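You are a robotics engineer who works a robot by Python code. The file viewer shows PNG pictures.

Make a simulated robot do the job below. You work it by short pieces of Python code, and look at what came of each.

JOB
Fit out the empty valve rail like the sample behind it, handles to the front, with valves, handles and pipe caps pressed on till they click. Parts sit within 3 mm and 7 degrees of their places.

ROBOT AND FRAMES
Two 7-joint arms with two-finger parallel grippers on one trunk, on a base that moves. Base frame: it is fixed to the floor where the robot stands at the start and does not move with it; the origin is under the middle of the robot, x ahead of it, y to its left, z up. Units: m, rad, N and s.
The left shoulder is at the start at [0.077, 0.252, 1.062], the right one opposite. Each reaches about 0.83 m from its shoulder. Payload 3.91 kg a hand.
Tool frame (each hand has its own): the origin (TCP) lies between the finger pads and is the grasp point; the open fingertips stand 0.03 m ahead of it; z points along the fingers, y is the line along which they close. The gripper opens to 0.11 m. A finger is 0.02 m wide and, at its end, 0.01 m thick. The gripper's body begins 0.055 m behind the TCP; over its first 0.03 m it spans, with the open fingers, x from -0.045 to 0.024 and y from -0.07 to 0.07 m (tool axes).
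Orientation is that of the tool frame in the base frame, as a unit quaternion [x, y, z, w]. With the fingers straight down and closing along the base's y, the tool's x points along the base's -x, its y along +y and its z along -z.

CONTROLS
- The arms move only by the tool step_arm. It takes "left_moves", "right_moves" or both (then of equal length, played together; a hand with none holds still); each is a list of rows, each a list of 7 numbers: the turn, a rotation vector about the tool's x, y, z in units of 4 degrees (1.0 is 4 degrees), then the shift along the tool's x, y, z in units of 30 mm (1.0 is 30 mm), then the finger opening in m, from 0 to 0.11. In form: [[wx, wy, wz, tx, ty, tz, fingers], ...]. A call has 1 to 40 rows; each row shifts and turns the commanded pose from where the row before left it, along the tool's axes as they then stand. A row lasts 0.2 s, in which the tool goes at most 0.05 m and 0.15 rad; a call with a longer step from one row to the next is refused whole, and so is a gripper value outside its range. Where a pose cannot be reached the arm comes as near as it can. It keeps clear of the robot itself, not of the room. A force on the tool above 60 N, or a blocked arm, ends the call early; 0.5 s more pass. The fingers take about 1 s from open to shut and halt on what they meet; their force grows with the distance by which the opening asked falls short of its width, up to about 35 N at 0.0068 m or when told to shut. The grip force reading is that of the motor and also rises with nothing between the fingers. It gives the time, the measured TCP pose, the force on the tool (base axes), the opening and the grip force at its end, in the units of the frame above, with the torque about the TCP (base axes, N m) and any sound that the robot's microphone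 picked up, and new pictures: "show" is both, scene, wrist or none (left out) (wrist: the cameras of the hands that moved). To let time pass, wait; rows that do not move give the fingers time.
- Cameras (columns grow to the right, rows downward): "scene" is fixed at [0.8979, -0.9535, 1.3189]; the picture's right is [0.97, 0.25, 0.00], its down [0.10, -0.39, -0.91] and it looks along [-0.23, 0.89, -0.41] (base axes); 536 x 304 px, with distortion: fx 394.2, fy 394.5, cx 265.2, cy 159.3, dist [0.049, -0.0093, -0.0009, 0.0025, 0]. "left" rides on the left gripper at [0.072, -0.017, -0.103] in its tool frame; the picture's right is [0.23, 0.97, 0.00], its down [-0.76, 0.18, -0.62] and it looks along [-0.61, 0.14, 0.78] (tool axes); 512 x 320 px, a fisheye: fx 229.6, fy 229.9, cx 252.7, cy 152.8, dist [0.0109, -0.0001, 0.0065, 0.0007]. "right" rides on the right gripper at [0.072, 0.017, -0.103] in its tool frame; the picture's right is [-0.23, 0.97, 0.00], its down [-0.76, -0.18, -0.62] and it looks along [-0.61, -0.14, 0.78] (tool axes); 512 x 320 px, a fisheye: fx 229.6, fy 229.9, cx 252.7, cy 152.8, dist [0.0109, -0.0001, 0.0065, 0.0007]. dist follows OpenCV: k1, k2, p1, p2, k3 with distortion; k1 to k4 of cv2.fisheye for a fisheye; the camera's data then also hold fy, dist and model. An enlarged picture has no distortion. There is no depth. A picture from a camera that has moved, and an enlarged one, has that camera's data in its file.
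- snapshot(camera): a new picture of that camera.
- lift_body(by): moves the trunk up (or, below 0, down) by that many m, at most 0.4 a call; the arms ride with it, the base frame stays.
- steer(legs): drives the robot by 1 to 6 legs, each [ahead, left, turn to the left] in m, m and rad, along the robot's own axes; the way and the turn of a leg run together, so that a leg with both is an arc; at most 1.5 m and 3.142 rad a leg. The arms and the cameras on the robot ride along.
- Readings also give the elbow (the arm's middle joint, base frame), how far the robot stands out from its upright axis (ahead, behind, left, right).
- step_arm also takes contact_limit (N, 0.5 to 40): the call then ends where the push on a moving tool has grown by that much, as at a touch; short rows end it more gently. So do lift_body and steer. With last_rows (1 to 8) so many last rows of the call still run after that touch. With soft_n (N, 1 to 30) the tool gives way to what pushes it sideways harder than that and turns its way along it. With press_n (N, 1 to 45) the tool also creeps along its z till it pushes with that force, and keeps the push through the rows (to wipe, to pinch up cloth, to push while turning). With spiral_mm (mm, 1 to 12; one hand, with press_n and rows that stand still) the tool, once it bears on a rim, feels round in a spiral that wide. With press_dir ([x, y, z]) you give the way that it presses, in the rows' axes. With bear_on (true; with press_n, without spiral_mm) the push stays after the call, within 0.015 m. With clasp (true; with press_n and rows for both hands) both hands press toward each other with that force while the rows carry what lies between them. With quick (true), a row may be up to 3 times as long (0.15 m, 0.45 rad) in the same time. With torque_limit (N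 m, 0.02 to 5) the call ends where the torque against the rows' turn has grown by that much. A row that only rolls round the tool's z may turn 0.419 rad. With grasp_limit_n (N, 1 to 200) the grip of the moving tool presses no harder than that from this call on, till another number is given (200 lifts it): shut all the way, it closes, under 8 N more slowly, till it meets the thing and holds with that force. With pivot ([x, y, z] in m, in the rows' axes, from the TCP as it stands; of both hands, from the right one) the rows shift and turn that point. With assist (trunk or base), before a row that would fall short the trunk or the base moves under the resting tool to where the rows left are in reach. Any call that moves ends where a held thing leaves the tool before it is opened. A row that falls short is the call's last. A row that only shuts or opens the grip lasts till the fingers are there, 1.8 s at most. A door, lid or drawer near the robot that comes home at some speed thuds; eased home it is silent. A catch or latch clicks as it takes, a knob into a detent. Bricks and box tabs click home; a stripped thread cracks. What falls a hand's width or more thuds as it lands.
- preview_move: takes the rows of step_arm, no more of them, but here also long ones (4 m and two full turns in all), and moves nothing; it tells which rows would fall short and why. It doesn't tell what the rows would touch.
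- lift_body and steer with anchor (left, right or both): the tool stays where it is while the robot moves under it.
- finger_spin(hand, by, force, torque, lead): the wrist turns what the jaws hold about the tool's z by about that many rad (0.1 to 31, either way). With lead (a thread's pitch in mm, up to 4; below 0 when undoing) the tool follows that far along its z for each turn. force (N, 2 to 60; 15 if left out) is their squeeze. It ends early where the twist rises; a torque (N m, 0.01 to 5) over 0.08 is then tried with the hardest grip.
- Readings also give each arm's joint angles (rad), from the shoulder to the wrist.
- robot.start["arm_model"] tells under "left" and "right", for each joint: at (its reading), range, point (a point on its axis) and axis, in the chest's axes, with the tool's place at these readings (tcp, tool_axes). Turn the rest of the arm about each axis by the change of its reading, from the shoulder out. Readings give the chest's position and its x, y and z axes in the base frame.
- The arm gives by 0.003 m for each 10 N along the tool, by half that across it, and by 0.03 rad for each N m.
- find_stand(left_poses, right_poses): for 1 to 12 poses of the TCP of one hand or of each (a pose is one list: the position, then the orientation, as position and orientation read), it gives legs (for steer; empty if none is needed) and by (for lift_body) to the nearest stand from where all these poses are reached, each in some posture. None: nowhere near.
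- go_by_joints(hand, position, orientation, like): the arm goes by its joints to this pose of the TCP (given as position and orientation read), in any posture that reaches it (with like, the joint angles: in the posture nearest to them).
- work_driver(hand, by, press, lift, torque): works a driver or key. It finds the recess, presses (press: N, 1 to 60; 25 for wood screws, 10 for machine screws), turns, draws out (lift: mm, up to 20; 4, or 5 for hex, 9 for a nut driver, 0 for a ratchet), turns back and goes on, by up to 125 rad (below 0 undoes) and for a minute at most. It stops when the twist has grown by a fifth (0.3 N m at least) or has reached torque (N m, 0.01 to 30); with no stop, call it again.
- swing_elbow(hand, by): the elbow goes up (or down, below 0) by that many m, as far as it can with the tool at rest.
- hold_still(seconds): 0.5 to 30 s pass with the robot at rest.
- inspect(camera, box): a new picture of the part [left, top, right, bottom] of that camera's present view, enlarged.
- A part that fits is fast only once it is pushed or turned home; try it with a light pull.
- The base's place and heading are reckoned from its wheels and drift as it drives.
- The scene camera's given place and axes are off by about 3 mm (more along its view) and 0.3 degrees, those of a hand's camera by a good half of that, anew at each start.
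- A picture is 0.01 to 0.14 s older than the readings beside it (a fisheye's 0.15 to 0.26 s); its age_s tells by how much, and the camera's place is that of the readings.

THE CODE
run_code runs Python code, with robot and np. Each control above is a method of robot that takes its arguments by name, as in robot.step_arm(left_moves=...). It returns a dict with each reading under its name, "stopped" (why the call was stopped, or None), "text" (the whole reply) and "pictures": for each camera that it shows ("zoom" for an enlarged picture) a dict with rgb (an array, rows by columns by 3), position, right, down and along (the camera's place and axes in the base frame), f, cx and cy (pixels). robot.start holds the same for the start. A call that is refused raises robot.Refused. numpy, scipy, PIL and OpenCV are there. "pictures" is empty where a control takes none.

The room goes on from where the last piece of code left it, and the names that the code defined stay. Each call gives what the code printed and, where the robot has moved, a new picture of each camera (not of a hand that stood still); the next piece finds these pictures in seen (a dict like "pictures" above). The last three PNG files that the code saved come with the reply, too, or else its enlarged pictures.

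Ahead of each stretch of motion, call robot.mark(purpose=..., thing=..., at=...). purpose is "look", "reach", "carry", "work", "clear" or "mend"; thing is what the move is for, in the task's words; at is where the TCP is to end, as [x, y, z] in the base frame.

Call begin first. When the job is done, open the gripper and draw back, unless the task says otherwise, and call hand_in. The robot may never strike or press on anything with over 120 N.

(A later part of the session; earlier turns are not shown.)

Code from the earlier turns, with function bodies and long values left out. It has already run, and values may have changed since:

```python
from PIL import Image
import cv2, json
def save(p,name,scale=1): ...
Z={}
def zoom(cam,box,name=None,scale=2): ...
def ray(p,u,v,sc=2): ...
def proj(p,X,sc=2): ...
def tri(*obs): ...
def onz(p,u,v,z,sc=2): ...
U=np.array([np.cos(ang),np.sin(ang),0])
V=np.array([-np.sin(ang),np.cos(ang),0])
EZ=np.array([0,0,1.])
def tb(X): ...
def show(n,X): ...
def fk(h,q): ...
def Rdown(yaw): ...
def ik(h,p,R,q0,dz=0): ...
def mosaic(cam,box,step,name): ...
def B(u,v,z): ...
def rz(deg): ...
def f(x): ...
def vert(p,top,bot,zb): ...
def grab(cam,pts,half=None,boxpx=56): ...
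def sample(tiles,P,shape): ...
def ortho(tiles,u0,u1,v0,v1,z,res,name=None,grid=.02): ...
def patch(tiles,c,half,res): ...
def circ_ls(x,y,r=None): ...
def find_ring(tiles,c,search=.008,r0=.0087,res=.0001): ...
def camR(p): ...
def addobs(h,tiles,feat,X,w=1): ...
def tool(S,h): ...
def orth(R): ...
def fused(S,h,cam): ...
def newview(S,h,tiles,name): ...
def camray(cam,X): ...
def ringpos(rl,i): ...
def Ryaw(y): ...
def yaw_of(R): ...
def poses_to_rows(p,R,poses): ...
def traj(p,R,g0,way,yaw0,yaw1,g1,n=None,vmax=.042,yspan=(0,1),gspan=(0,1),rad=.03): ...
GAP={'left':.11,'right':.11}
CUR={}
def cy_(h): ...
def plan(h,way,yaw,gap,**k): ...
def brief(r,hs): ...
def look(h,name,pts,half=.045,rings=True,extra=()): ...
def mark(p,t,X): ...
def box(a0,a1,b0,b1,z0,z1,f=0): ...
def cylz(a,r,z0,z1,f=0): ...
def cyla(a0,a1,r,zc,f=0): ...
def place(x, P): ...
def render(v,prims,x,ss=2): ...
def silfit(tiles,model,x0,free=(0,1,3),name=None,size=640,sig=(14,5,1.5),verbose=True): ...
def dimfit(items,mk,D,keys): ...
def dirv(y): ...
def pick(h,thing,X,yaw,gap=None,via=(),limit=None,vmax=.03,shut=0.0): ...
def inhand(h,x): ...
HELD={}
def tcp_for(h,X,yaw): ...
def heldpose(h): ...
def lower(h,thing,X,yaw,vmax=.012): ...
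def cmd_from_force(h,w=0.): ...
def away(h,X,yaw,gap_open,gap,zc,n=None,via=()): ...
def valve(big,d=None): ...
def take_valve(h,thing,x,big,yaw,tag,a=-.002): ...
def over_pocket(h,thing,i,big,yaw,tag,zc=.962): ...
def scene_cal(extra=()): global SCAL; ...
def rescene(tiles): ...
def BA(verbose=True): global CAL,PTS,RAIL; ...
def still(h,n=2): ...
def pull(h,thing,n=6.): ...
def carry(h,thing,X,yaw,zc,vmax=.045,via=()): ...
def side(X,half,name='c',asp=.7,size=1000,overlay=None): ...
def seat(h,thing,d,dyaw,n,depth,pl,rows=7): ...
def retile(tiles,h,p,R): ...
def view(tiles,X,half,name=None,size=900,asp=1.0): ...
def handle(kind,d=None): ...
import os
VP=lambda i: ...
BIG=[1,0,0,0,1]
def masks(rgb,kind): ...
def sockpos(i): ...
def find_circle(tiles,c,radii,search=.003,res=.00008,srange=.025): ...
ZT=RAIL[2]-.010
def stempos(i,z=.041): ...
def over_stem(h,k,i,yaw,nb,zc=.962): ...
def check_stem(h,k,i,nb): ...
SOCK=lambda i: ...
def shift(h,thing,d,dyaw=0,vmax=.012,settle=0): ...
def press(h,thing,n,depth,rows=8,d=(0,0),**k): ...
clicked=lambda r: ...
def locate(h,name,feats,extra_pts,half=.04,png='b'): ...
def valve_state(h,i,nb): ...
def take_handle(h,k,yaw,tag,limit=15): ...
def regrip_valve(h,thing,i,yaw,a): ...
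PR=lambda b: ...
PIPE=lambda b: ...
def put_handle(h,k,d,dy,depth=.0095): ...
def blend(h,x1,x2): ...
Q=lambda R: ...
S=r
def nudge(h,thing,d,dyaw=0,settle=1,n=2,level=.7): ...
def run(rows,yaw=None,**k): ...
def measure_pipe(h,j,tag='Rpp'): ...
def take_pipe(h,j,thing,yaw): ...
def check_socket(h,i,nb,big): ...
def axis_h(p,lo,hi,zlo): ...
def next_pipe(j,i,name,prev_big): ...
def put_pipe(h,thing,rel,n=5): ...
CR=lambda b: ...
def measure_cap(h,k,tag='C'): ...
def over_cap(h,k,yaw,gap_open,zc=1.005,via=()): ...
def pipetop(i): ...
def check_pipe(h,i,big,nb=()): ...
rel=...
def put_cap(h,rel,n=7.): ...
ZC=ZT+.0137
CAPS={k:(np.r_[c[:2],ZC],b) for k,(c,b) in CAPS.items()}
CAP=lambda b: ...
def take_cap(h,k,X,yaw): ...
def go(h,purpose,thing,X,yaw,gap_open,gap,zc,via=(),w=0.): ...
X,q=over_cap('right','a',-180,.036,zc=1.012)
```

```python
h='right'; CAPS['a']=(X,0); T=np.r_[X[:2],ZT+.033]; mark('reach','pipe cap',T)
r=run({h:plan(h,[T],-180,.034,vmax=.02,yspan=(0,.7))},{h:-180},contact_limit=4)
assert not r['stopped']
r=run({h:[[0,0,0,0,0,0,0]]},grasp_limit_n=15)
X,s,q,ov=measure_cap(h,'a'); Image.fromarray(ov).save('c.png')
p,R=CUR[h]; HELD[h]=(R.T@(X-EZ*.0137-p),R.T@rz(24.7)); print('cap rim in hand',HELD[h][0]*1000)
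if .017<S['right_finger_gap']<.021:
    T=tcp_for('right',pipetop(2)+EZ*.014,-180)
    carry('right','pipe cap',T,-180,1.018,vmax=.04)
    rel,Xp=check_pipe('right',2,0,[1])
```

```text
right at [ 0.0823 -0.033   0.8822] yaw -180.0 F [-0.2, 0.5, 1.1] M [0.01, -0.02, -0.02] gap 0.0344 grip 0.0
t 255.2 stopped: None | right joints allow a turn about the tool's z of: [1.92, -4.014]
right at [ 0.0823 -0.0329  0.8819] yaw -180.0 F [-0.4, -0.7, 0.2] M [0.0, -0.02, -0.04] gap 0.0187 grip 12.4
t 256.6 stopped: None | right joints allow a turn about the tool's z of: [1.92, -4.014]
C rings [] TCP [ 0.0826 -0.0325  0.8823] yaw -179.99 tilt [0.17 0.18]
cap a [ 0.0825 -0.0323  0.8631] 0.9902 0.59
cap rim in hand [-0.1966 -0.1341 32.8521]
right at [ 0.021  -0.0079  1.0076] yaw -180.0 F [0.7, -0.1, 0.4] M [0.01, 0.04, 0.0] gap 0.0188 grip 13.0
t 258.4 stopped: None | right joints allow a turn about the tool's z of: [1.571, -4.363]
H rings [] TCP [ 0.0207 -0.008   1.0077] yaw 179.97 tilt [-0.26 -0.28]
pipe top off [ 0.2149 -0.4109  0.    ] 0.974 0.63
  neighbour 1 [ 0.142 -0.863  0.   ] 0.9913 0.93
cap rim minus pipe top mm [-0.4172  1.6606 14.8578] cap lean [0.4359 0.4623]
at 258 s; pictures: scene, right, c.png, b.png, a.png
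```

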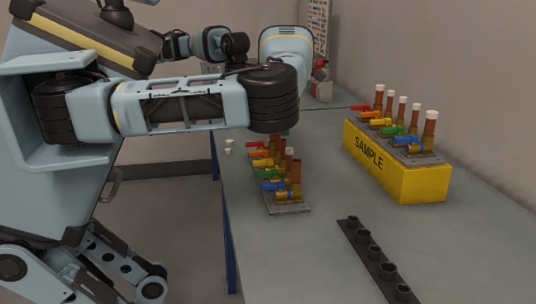

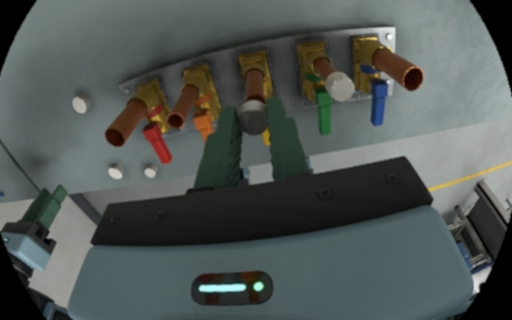

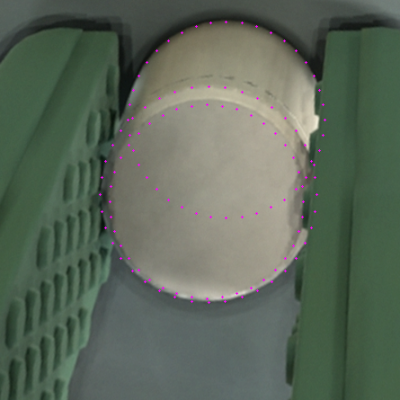

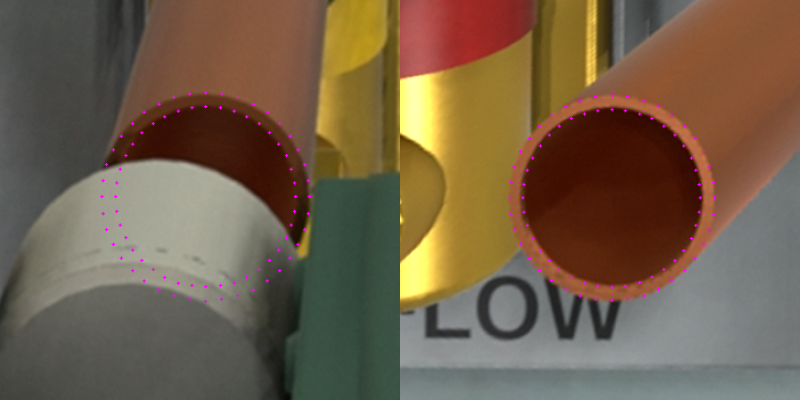

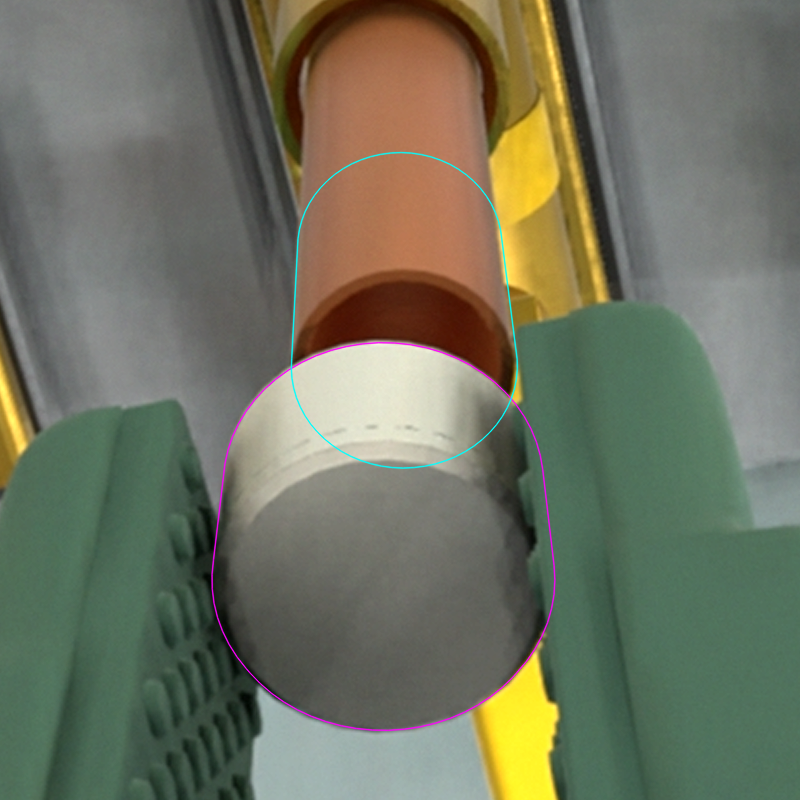

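```python
r=put_cap('right',np.array([.0001,.0015,.0158]))
```

```text
right at [ 0.021  -0.0102  0.9833] yaw -180.0 F [0.4, -0.6, -0.4] M [-0.02, -0.02, 0.01] gap 0.0188 grip 12.4
t 260.0 stopped: None | right joints allow a turn about the tool's z of: [1.571, -4.363]
right at [ 0.0209 -0.0092  0.9812] yaw 179.9 F [0.0, -0.2, 8.1] M [-0.02, 0.04, 0.01] gap 0.0188 grip 12.0
t 261.6 stopped: None | right joints allow a turn about the tool's z of: [1.571, -4.363] / heard: snap
sank mm [-0.1  1.  -2.1]
cap rim z 0.9483477953672829
at 262 s; pictures: scene, right
```

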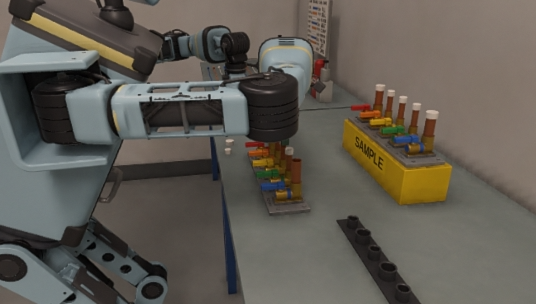

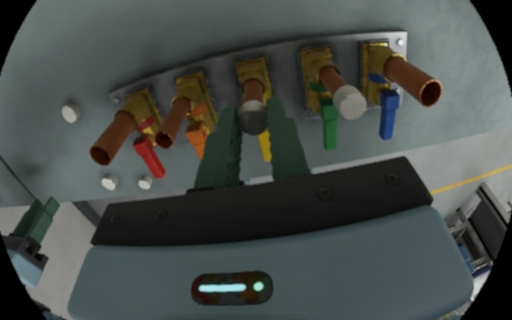

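```python
r=go('right','clear','pipe cap',B(-.16,-.40,1.03),-100,.036,.06,1.02)
h='left'; c,b=CAPS['L2']; T=np.r_[c[:2],.925]; mark('reach','pipe cap',T)
r=run({h:plan(h,[np.r_[T[:2],.945],T],180,.043,vmax=.04)+[[0,0,0,0,0,0,.043]]*2},{h:180})
X,s,q,ov=measure_cap(h,'L2'); Image.fromarray(ov).save('c.png')
TR=pipetop(4)+EZ*.047
for yw in (180,150):
    rows=plan(h,[np.r_[T[:2],1.015],np.r_[TR[:2],1.015],TR,TR-EZ*.028],yw,.043); print(yw,robot.preview_move(left_moves=rows)['text'])
```

```text
right at [-0.1596 -0.4013  1.03  ] yaw -100.2 F [0.8, -0.4, 0.0] M [-0.01, -0.03, 0.02] gap 0.0603 grip 0.0
t 265.3 stopped: None | right joints allow a turn about the tool's z of: [3.665, -2.094]
left at [0.0419 0.243  0.9248] yaw -180.0 F [-0.4, -0.4, 0.1] M [0.0, 0.01, -0.05] gap 0.0435 grip 0.2
t 266.9 stopped: None | left joints allow a turn about the tool's z of: [4.014, -1.92]
C rings [] TCP [0.0427 0.2425 0.9243] yaw -179.97 tilt [-0.17 -0.23]
cap L2 [0.043  0.2425 0.8631] 0.9906 0.59
180 left hand would fall short: row 13, 14 (row 13: the arm would meet the robot's body; short by 0.005 m and 0.0 rad; no clear posture reaches the last pose from here; it does with the base 0.1 m ahead and 0.0 to the left; it does with the tool turned by [-0.087, -0.244, 0.0] rad about the base axes; with assist the robot looks for a place from which the rows are in reach)
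150 left hand would fall short: row 13, 14 (row 13: the arm would meet the robot's body; short by 0.005 m and 0.0 rad; no clear posture reaches the last pose from here; it does with the base 0.1 m ahead and 0.0 to the left; it does with the tool turned by [-0.017, -0.262, 0.0] rad about the base axes; with assist the robot looks for a place from which the rows are in reach)
at 267 s; pictures: scene, right, left, c.png
```

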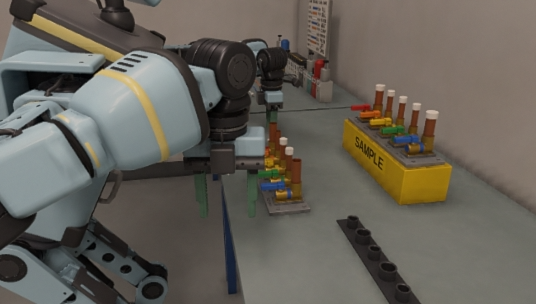

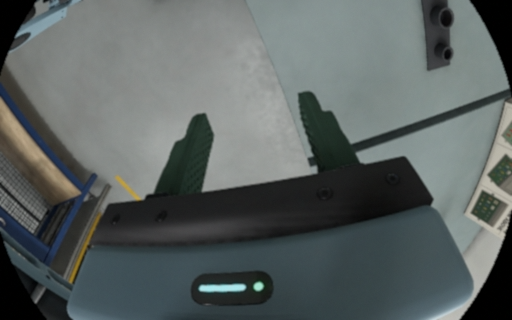

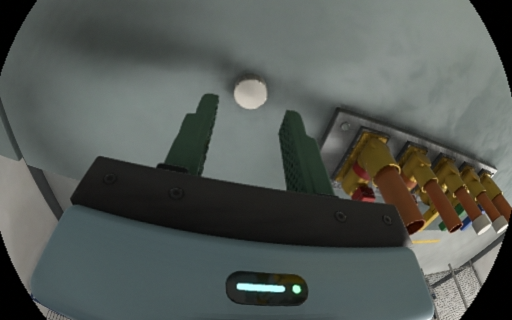

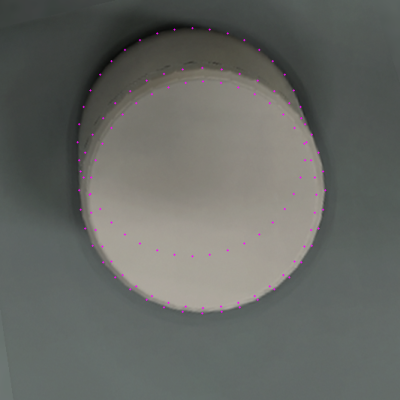

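```python
take_cap('left','L2',X,180)
if .024<S['left_finger_gap']<.028:
    T=tcp_for('left',pipetop(0)+EZ*.014,180)
    carry('left','pipe cap',T,180,1.018,vmax=.04)
    rel,Xp=check_pipe('left',0,1,[1])
    p,R=CUR['left']; rim=p+R@HELD['left'][0]
    _=side(pipetop(0)+EZ*.005,.04,name='c',overlay=[([cylz(0,13.3,0,13.7,1.1)],np.r_[tb(rim),0]),([cylz(0,11,-20,0)],np.r_[tb(Xp),0])])
```

```text
left at [0.0432 0.2423 0.8824] yaw -180.0 F [1.5, -0.2, -0.2] M [-0.03, 0.0, 0.02] gap 0.0257 grip 13.3
t 268.8 stopped: None | left joints allow a turn about the tool's z of: [4.014, -1.92]
C rings [] TCP [0.0429 0.2421 0.8827] yaw -179.95 tilt [ 0.16 -0.05]
cap L2 [0.0427 0.2422 0.8631] 1.0101 0.6
cap rim in hand [-0.306  -0.0924 33.2872]
left at [0.0218 0.122  1.0068] yaw -179.9 F [-0.1, 0.1, -0.4] M [-0.02, -0.01, 0.03] gap 0.0257 grip 12.9
t 271.1 stopped: None | left joints allow a turn about the tool's z of: [4.189, -1.571]
H rings [] TCP [0.0215 0.1209 1.0068] yaw -179.85 tilt [-0.14  0.09]
pipe top off [0.1415 0.0473 0.    ] 1.005 0.48
  neighbour 1 [0.7533 0.0255 0.    ] 0.9934 1.0
cap rim minus pipe top mm [-0.7466  0.3226 13.4716] cap lean [ 0.3023 -0.1401]
at 271 s; pictures: scene, left, b.png, a.png, c.png
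```

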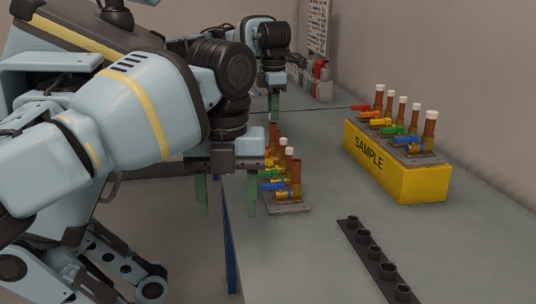

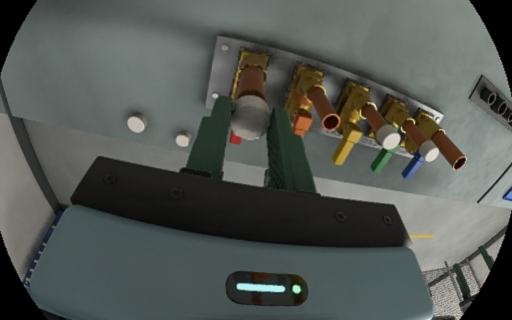

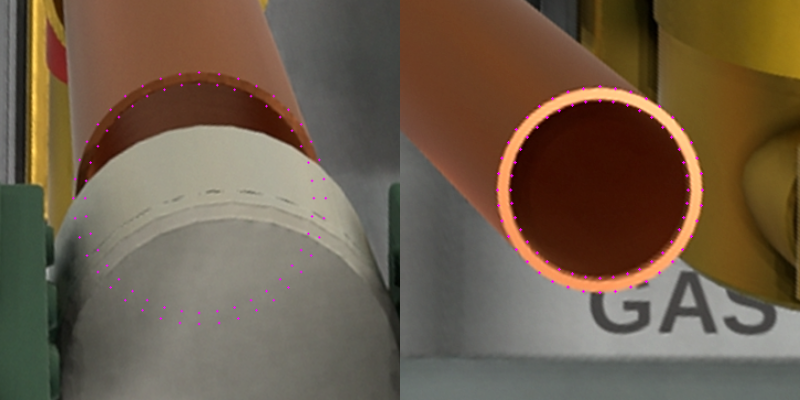

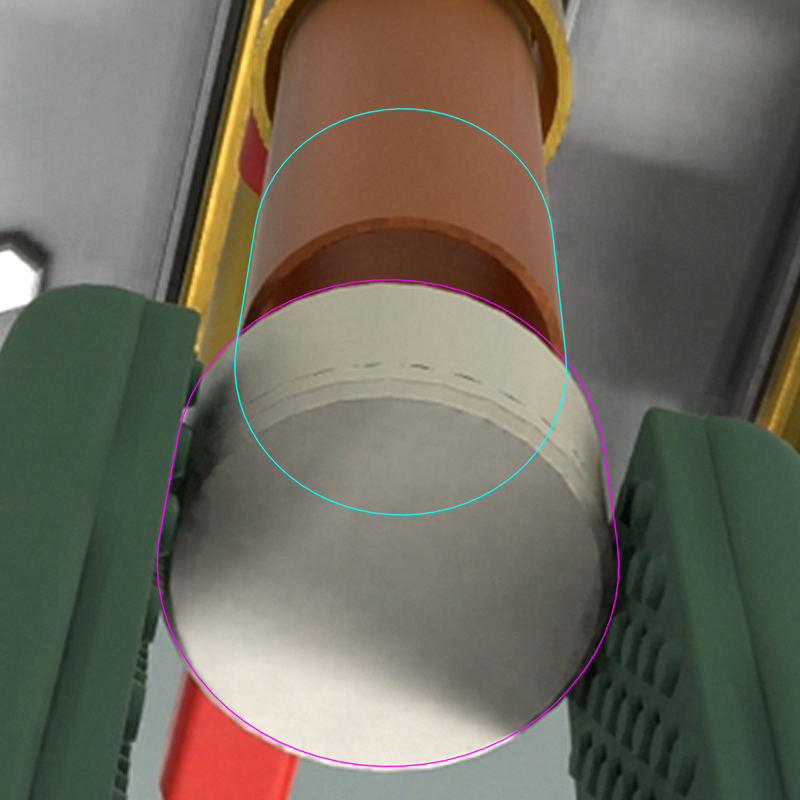

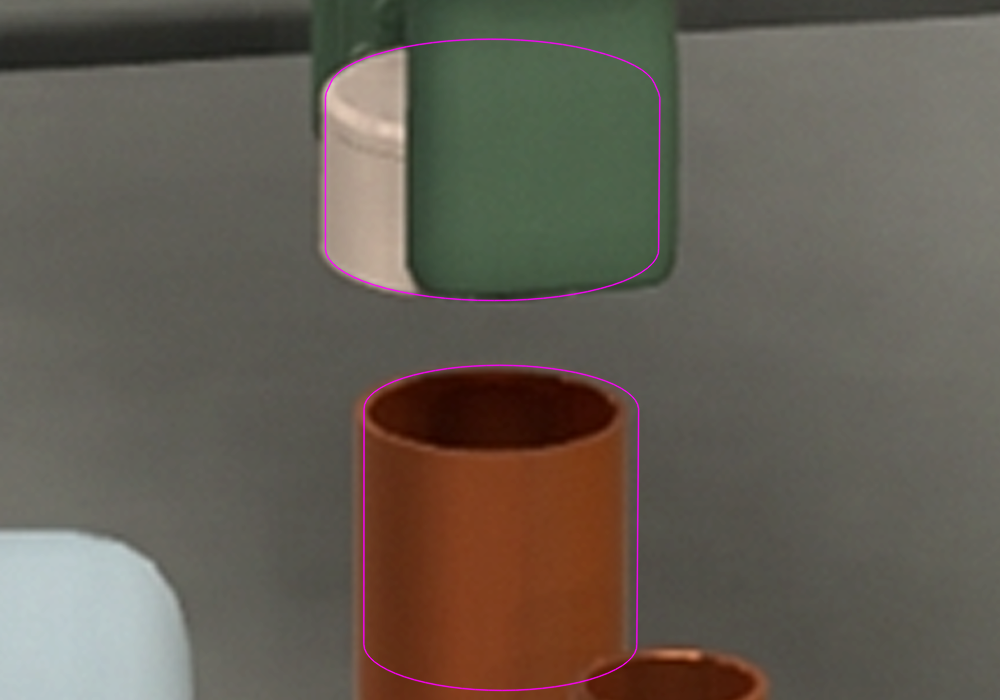

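```python
r=put_cap('left',np.array([-.00045,.0003,.0138]))
assert clicked(r) and 'pop' not in r['text']
X,q=over_cap('left','s',180,.042,zc=1.012)
```

```text
left at [0.0221 0.1214 0.9868] yaw -179.9 F [0.1, 0.2, 0.5] M [0.01, 0.0, 0.02] gap 0.0257 grip 13.0
t 272.7 stopped: None | left joints allow a turn about the tool's z of: [4.189, -1.571]
left at [0.0234 0.1207 0.9836] yaw -179.9 F [-0.5, -0.8, 6.7] M [-0.03, 0.01, 0.04] gap 0.0257 grip 12.9
t 274.1 stopped: None | left joints allow a turn about the tool's z of: [4.189, -1.571] / heard: snap
sank mm [ 1.2 -0.7 -3.2]
cap rim z 0.950312821198715
left at [-0.1047  0.1896  0.9239] yaw 179.7 F [-0.4, 0.3, 0.8] M [-0.02, 0.0, 0.01] gap 0.036 grip 0.1
t 276.9 stopped: None | left joints allow a turn about the tool's z of: [4.538, -1.396]
C rings [] TCP [-0.1044  0.1897  0.9241] yaw 179.66 tilt [0.01 0.32]
cap s [-0.1024  0.1905  0.8631] 0.9932 0.59
at 277 s; pictures: scene, left, c.png
```

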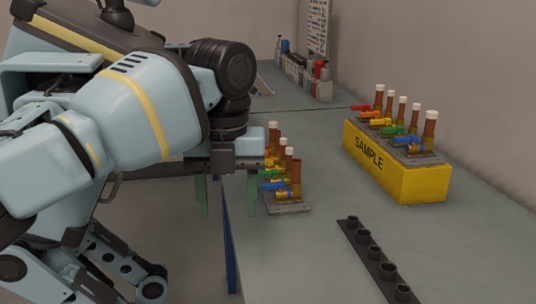

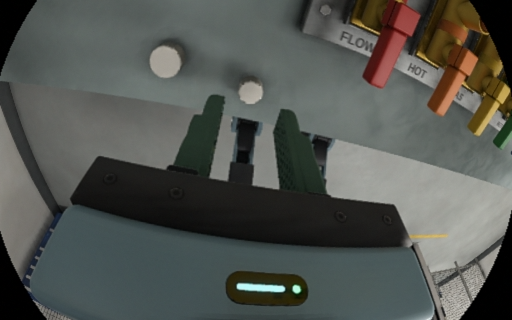

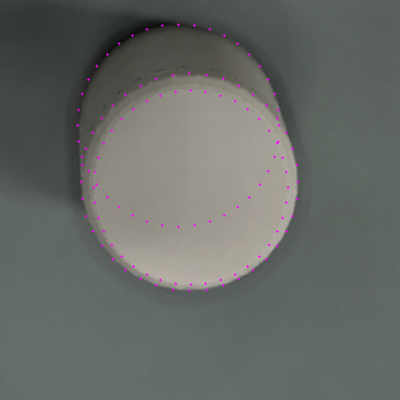

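```python
take_cap('left','s',X,180)
if .017<S['left_finger_gap']<.021:
    T=tcp_for('left',pipetop(1)+EZ*.014,180)
    carry('left','pipe cap',T,180,1.018,vmax=.04)
    rel,Xp=check_pipe('left',1,0,[4])
    p,R=CUR['left']; rim=p+R@HELD['left'][0]
    _=side(pipetop(1)+EZ*.002,.04,name='c',overlay=[([cylz(0,9.8,0,13.7,1.1)],np.r_[tb(rim),0]),([cylz(0,7.5,-20,0)],np.r_[tb(Xp),0])])
    os.remove('b.png')
```

```text
left at [-0.1016  0.1918  0.8827] yaw -180.0 F [0.5, -0.4, 0.3] M [0.01, 0.03, -0.02] gap 0.0187 grip 13.3
t 278.8 stopped: None | left joints allow a turn about the tool's z of: [4.538, -1.396]
C rings [] TCP [-0.1019  0.1908  0.8821] yaw -179.99 tilt [-0.3  -0.17]
cap s [-0.1023  0.1908  0.8631] 0.9847 0.56
cap rim in hand [-0.2433 -0.1187 32.7035]
left at [0.0214 0.0552 1.0079] yaw -180.0 F [0.2, -0.1, 0.1] M [-0.01, -0.01, -0.01] gap 0.0186 grip 13.3
t 281.5 stopped: None | left joints allow a turn about the tool's z of: [4.363, -1.571]
H rings [] TCP [0.0209 0.0555 1.0076] yaw -179.97 tilt [0.09 0.02]
pipe top off [ 0.1466 -0.664   0.    ] 0.99 0.6
  neighbour 4 [0.4154 0.8238 0.    ] 0.9911 0.99
cap rim minus pipe top mm [-0.5841  0.6195 14.9223] cap lean [-0.3897 -0.1925]
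at 282 s; pictures: scene, left, a.png, c.png
```

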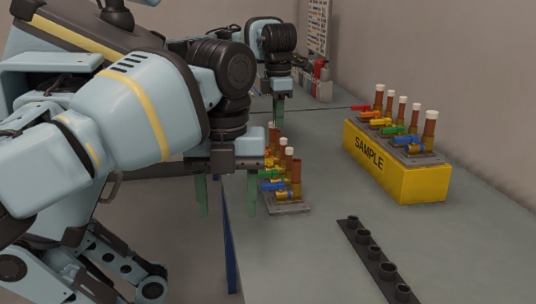

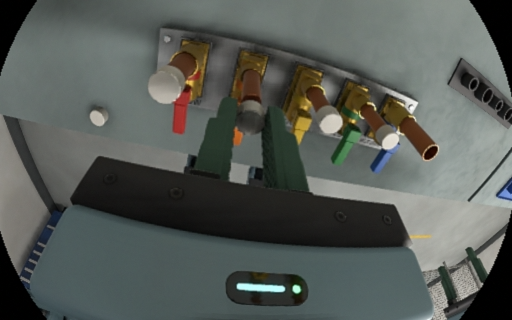

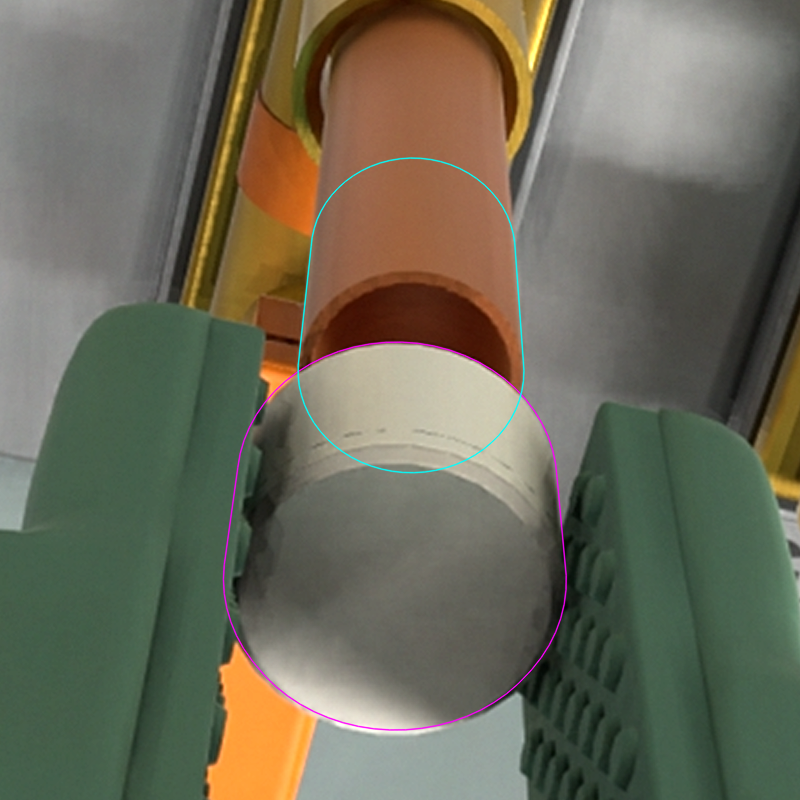

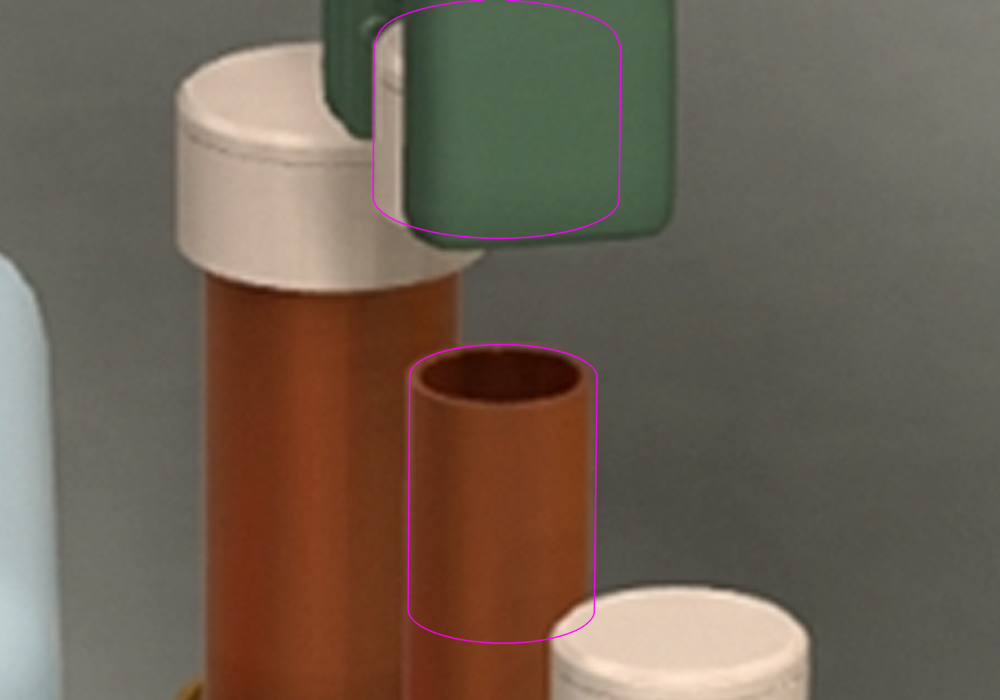

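```python
r=put_cap('left',np.array([-.0003,.00065,.0152]))
assert clicked(r) and 'pop' not in r['text']
X,q=over_cap('left','L',180,.036,zc=1.015)
```

```text
left at [0.0221 0.0549 0.9855] yaw -180.0 F [-0.4, 0.3, 0.2] M [0.0, 0.03, 0.01] gap 0.0186 grip 13.4
t 283.1 stopped: None | left joints allow a turn about the tool's z of: [4.363, -1.571]
left at [0.0218 0.0556 0.9817] yaw -180.0 F [-0.8, 0.5, 7.1] M [-0.01, 0.04, -0.02] gap 0.0186 grip 13.3
t 284.5 stopped: None | left joints allow a turn about the tool's z of: [4.363, -1.571] / heard: snap
sank mm [-0.2  0.7 -3.8]
cap rim z 0.948996021524353
left at [-0.0926  0.2601  0.9246] yaw 179.9 F [-0.5, 0.2, 0.3] M [0.01, -0.01, 0.02] gap 0.0425 grip 0.2
t 287.6 stopped: None | left joints allow a turn about the tool's z of: [4.363, -1.571]
C rings [] TCP [-0.0924  0.2597  0.9243] yaw 179.94 tilt [0.22 0.1 ]
cap L [-0.0908  0.2612  0.8631] 0.9849 0.59
at 288 s; pictures: scene, left, c.png
```

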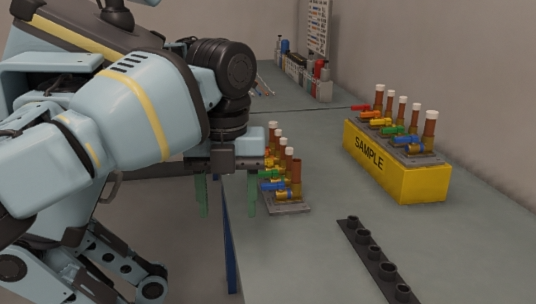

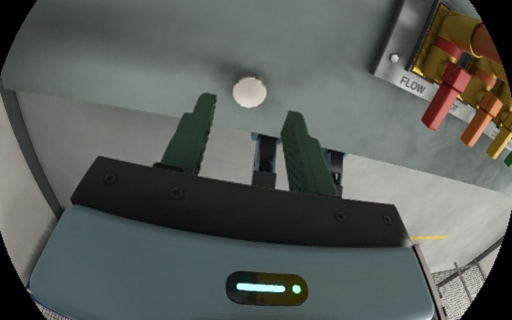

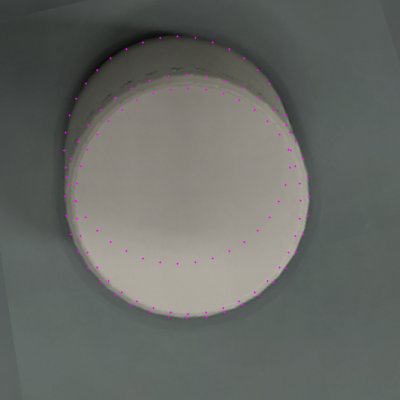

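```python
take_cap('left','L',X,180)
assert .024<S['left_finger_gap']<.028
TR=tcp_for('left',pipetop(4)+EZ*.014,180)
print(robot.find_stand(left_poses=[[*map(float,TR+EZ*dz),*Q(Ryaw(180))] for dz in(.012,0,-.03)])['text'])
h='left'; p=CUR[h][0]; W=np.r_[(TR+V*.085)[:2],1.018]; mark('carry','pipe cap',TR)
r=run({h:plan(h,[np.r_[p[:2],1.018],W],180,GAP[h],vmax=.045,rad=.05)},{h:180})
```

```text
left at [-0.0901  0.2617  0.882 ] yaw 179.9 F [0.4, 0.5, 0.3] M [-0.04, 0.0, -0.02] gap 0.0259 grip 13.7
t 289.5 stopped: None | left joints allow a turn about the tool's z of: [4.363, -1.571]
C rings [] TCP [-0.0896  0.2608  0.8825] yaw 179.96 tilt [0.13 0.07]
cap L [-0.0892  0.2609  0.8631] 1.0005 0.59
cap rim in hand [ 0.3004 -0.0292 33.0924]
legs: [[0.075, -0.075, 0.0]]
by: 0.0
left at [ 0.0212 -0.0532  1.018 ] yaw 179.9 F [-0.3, 0.4, -0.1] M [-0.01, 0.02, -0.02] gap 0.0258 grip 12.4
t 292.6 stopped: None | left joints allow a turn about the tool's z of: [4.363, -1.571]
at 293 s; pictures: scene, left, c.png
```

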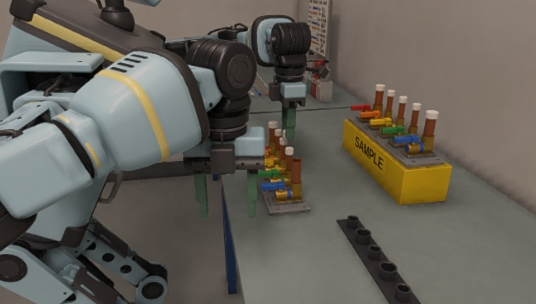

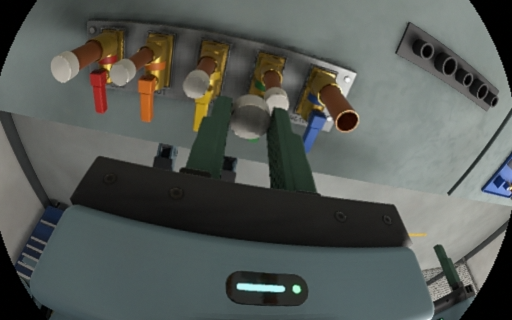

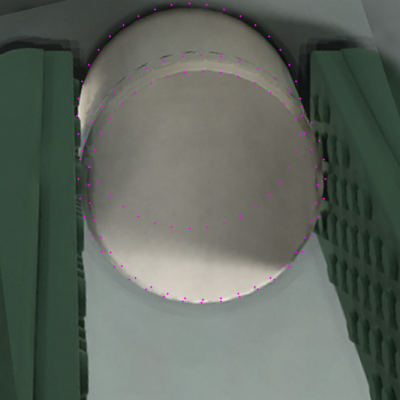

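```python
p,R=CUR['left']
t=robot.preview_move(left_moves=poses_to_rows(p,R,[(p-EZ*z-V*.01,R,0) for z in(.015,.03,.045)]))['text']; print(t); assert 'every row' in t
hd=S['robot x, y, heading'][2]; d=(TR-p)[:2]; leg=[float(d@[np.cos(hd),np.sin(hd)]),float(d@[-np.sin(hd),np.cos(hd)]),0.]; print(leg)
mark('carry','pipe cap',TR)
r=robot.steer(legs=[leg]); S=r; brief(r,['left','right']); print(r['robot x, y, heading'])
for hh in('left','right'): CUR[hh]=tool(r,hh)
p=CUR['left'][0]
r=run({'left':plan('left',[TR],180,0,vmax=.008)+still('left',2)},{'left':180})
rel,Xp=check_pipe('left',4,1,[])
p,R=CUR['left']; rim=p+R@HELD['left'][0]
_=side(pipetop(4)+EZ*.004,.04,name='c',overlay=[([cylz(0,13.3,0,13.7,1.1)],np.r_[tb(rim),0]),([cylz(0,11,-20,0)],np.r_[tb(Xp),0])])
```

```text
every row is in reach
[-0.0006952560819623963, -0.08611803668347452, 0.0]
left at [ 0.0167 -0.1405  1.0184] yaw 179.9 F [0.8, -0.3, -0.7] M [-0.01, -0.03, -0.04] gap 0.0258 grip 12.7
right at [-0.163  -0.4882  1.0309] yaw -100.2 F [0.0, -0.1, -0.5] M [0.01, -0.03, 0.03] gap 0.0603 grip 0.2
t 294.3 stopped: None | 
[0.296, -0.2909, 0.419]
left at [ 0.0202 -0.1389  1.0075] yaw 179.9 F [-0.4, -0.8, -0.2] M [0.02, 0.0, 0.02] gap 0.0258 grip 12.4
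t 295.2 stopped: None | left joints allow a turn about the tool's z of: [4.363, -1.571]
H rings [] TCP [ 0.0198 -0.1397  1.0073] yaw 179.97 tilt [-0.25 -0.13]
pipe top off [-0.2495 -1.4804  0.    ] 1.021 0.46
cap rim minus pipe top mm [ 0.8415  1.0624 14.2163] cap lean [0.3779 0.1939]
at 295 s; pictures: scene, right, left, b.png, a.png, c.png
```

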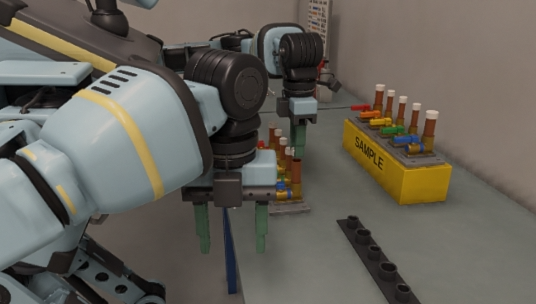

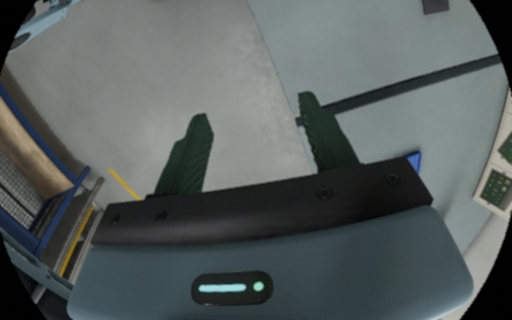

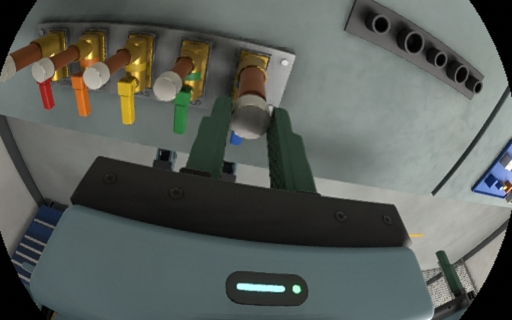

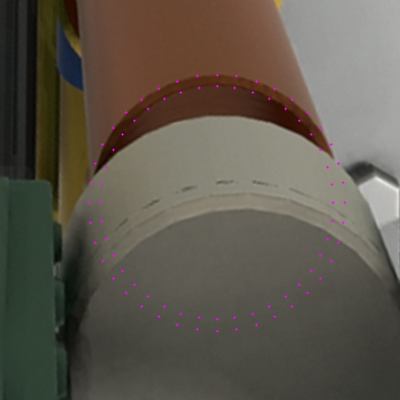

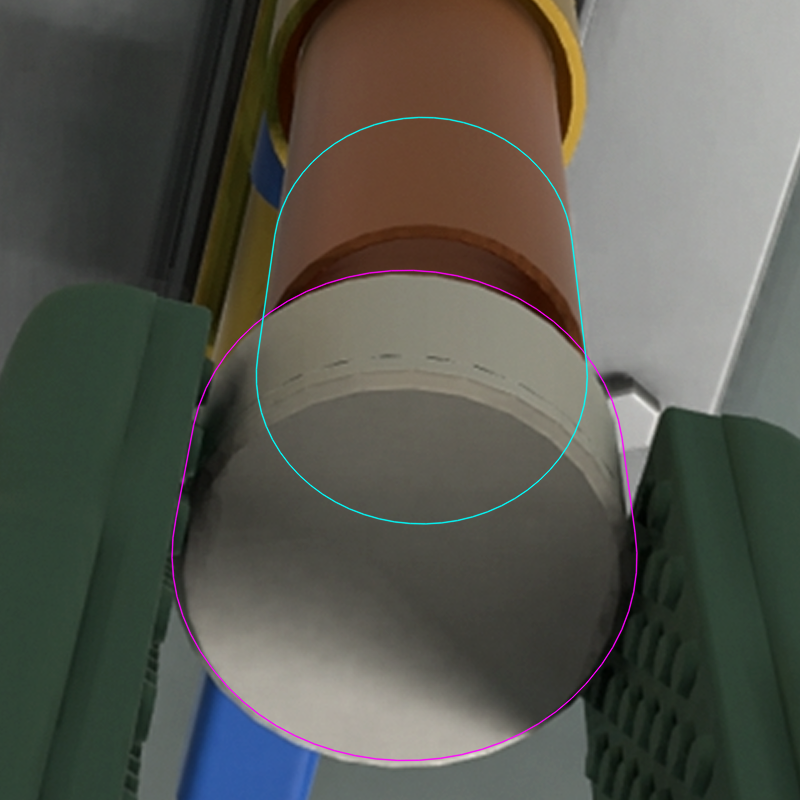

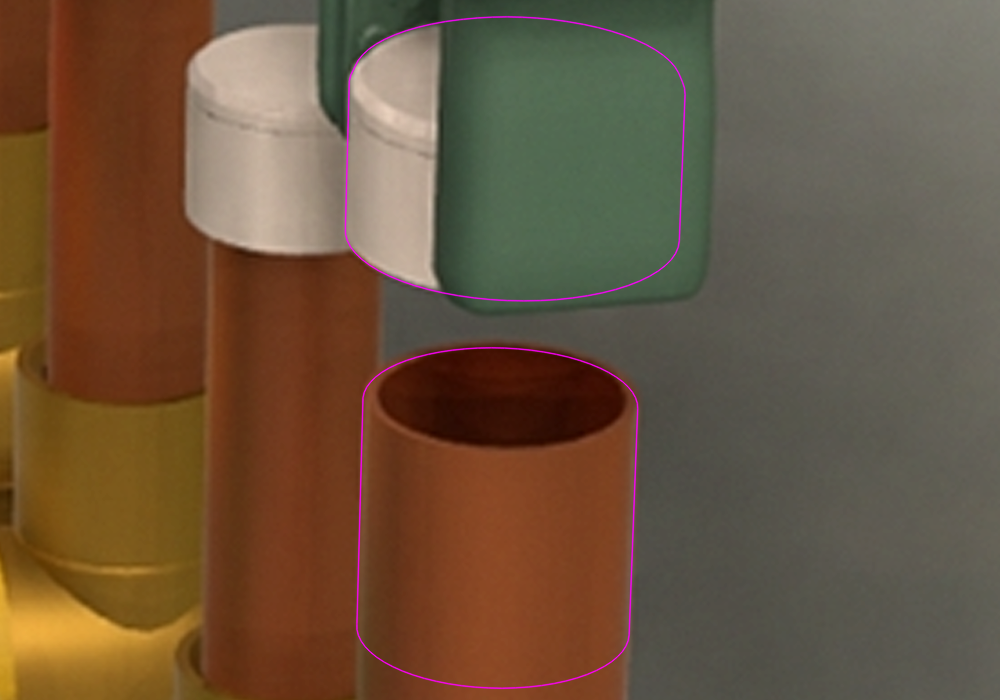

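```python
r=put_cap('left',np.array([.00065,.00105,.014]))
```

```text
left at [ 0.0198 -0.14    0.9873] yaw 179.9 F [-0.1, 0.3, -0.3] M [0.03, 0.03, 0.02] gap 0.0258 grip 12.5
t 296.8 stopped: None | left joints allow a turn about the tool's z of: [4.363, -1.571]
left at [ 0.0197 -0.1406  0.9823] yaw 179.9 F [-0.3, 0.7, 7.5] M [0.05, -0.01, 0.01] gap 0.0258 grip 13.2
t 298.2 stopped: None | left joints allow a turn about the tool's z of: [4.363, -1.571] / heard: snap
sank mm [-0.2 -0.6 -5. ]
cap rim z 0.9492069739588508
at 298 s; pictures: scene, left
```

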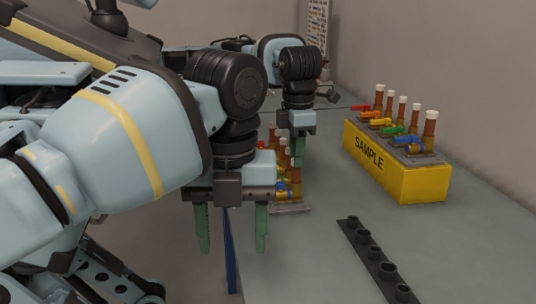

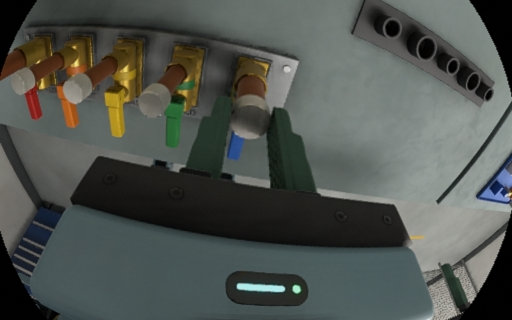

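```python
r=go('left','clear','pipe cap',B(-.13,.03,1.07),10,.044,.09,1.03)
look('left','F',[B(0,v,.91) for v in(-.14,-.075,-.01,.055,.12)]+[B(.3,v,.99) for v in(-.12,0,.12)],.06,rings=False)
view('F',B(0,-.01,.91),.19,'a',1300,.55); view('F',B(.31,-.01,.99),.19,'b',1300,.5)
Z['S2']=rescene(grab('scene',[B(0,v,z) for v in(-.14,0,.12) for z in(.88,.94)],.04)); _=view('S2',B(0,-.03,.915),.09,'c',1000,1.2)
```

```text
left at [-0.1314  0.0304  1.0713] yaw 10.1 F [0.7, 0.5, -0.4] M [-0.02, 0.01, -0.04] gap 0.0899 grip 0.1
t 305.7 stopped: None | left joints allow a turn about the tool's z of: [1.92, -4.363]
F rings [] TCP [-0.1317  0.03    1.0714] yaw 10.10 tilt [ 0.3  -0.04]
at 306 s; pictures: scene, left, a.png, b.png, c.png
```

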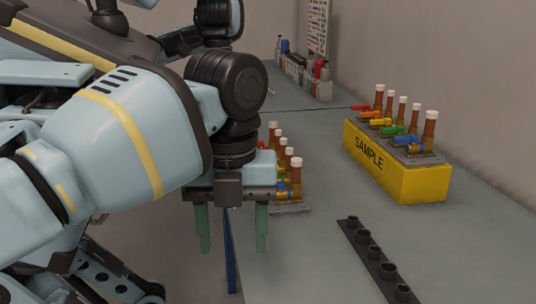

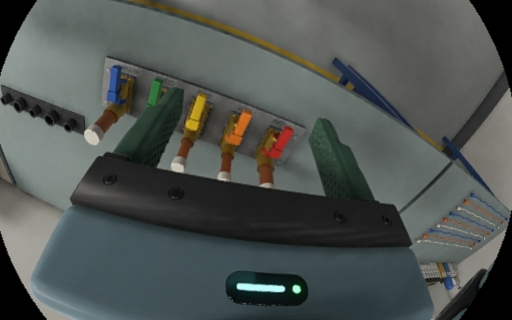

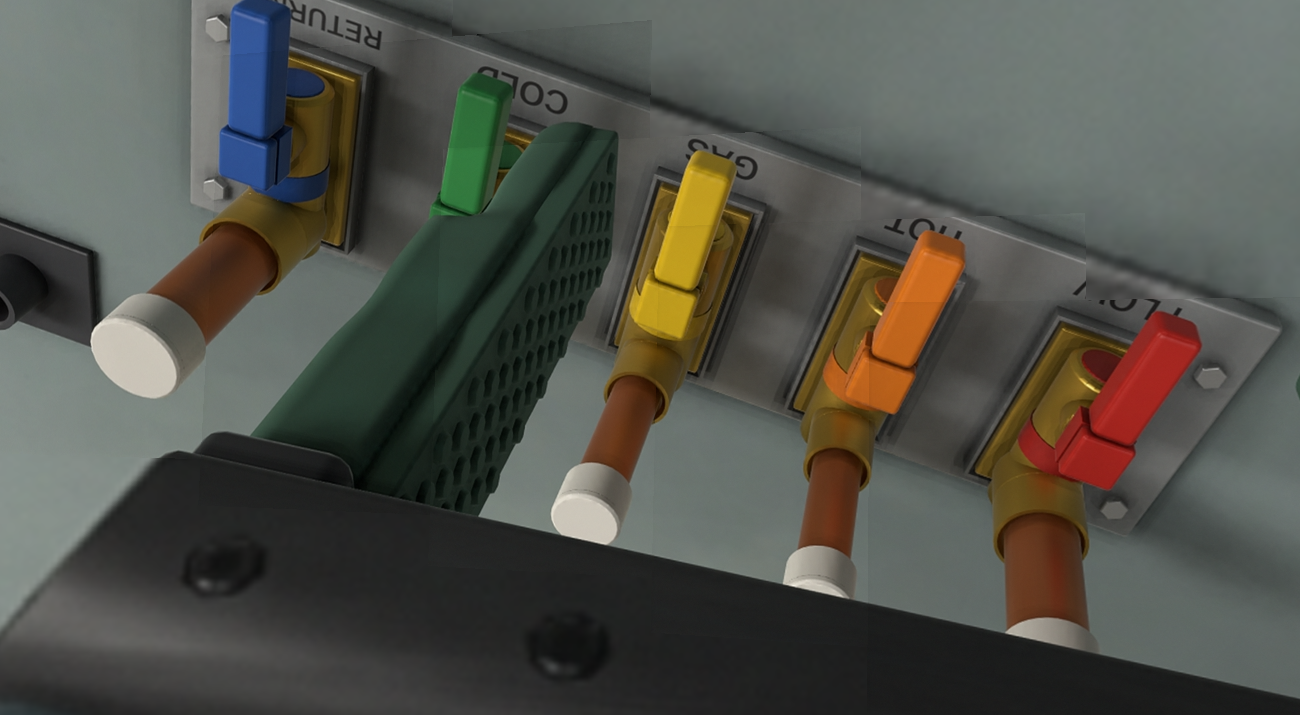

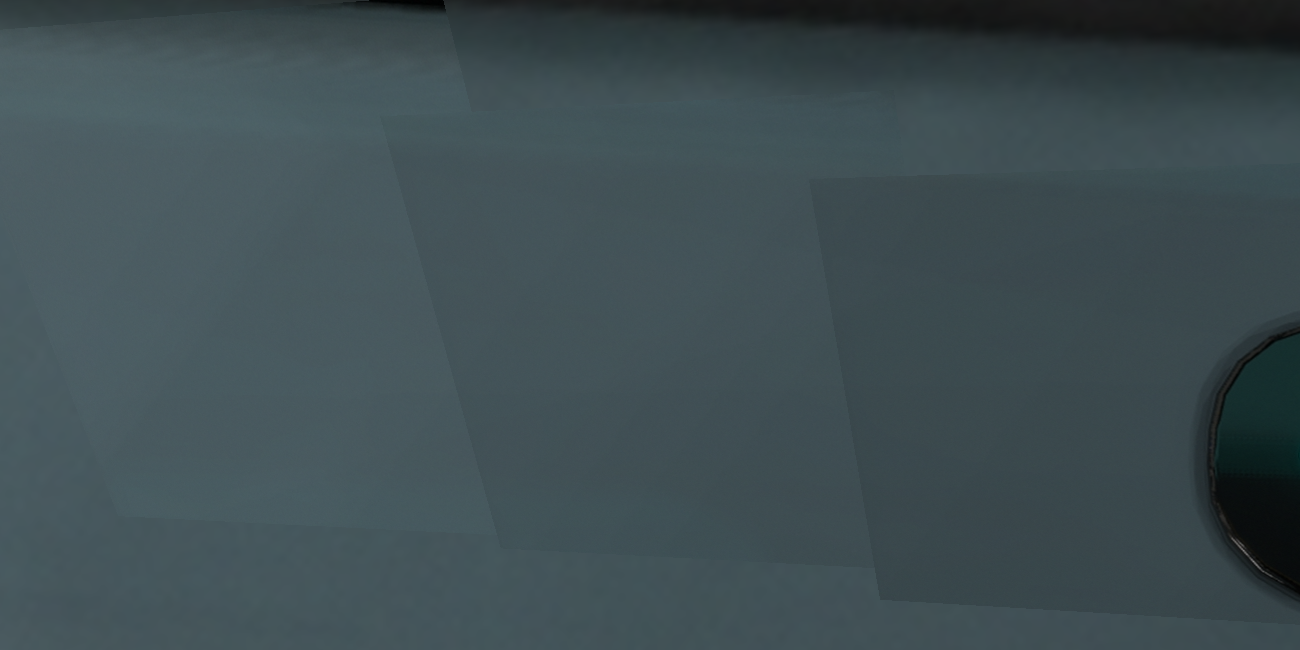

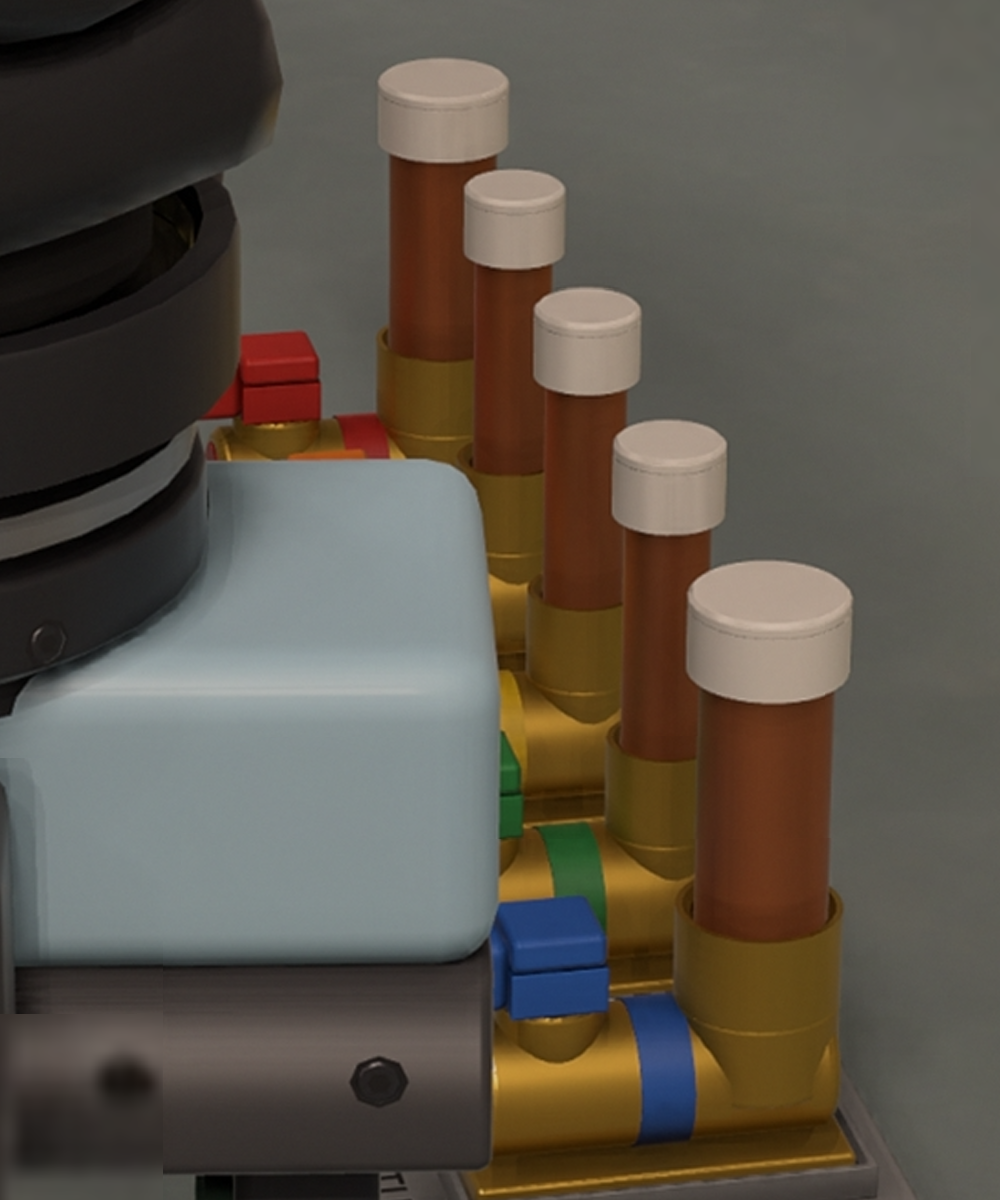

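```python
v=Z['c']; im=v['rgb'].copy()
for i in range(5):
    prims=[cylz(18,CR(BIG[i])*1000,88.8,102.5,1.1)]+[P+[-.017,0,.033] for P in handle('red')['on'][:2]]
    for P in prims:
        hl=cv2.convexHull(proj(v,place(VP(i),P),1).astype(np.float32))[:,0]; cv2.polylines(im,[np.round(hl*16).astype(np.int32)],True,(255,0,255),1,cv2.LINE_AA,4)
Image.fromarray(im).save('a.png')
for i,k in enumerate(('red','orange','yellow','green','blue')):
    x0=np.r_[tb(stempos(i,.033)),RAIL[3]]; x=silfit('F',handle(k),x0,verbose=False,sig=(6,2)); print(k,np.round((x-x0)[:2]*1000,1),round(x[3]-x0[3],1))
hgt,X=axis_h(Z['sa_c'],(534,497),(576,203),.996); print('sample cap top over socket',hgt)
hgt,X=axis_h(v,(759,903),(770,594),.906); print('mine',hgt)
```

```text
red [-0.1 -2.3] -2.1
orange [ 0.2 -2.1] -1.5
yellow [0.6 0.9] 3.7
green [ 0.6 -1.7] -0.2
blue [ 0.7 -1.7] 0.4
sample cap top over socket 0.05556743917703533
mine 0.05542612266280178
at 306 s; pictures: a.png
```

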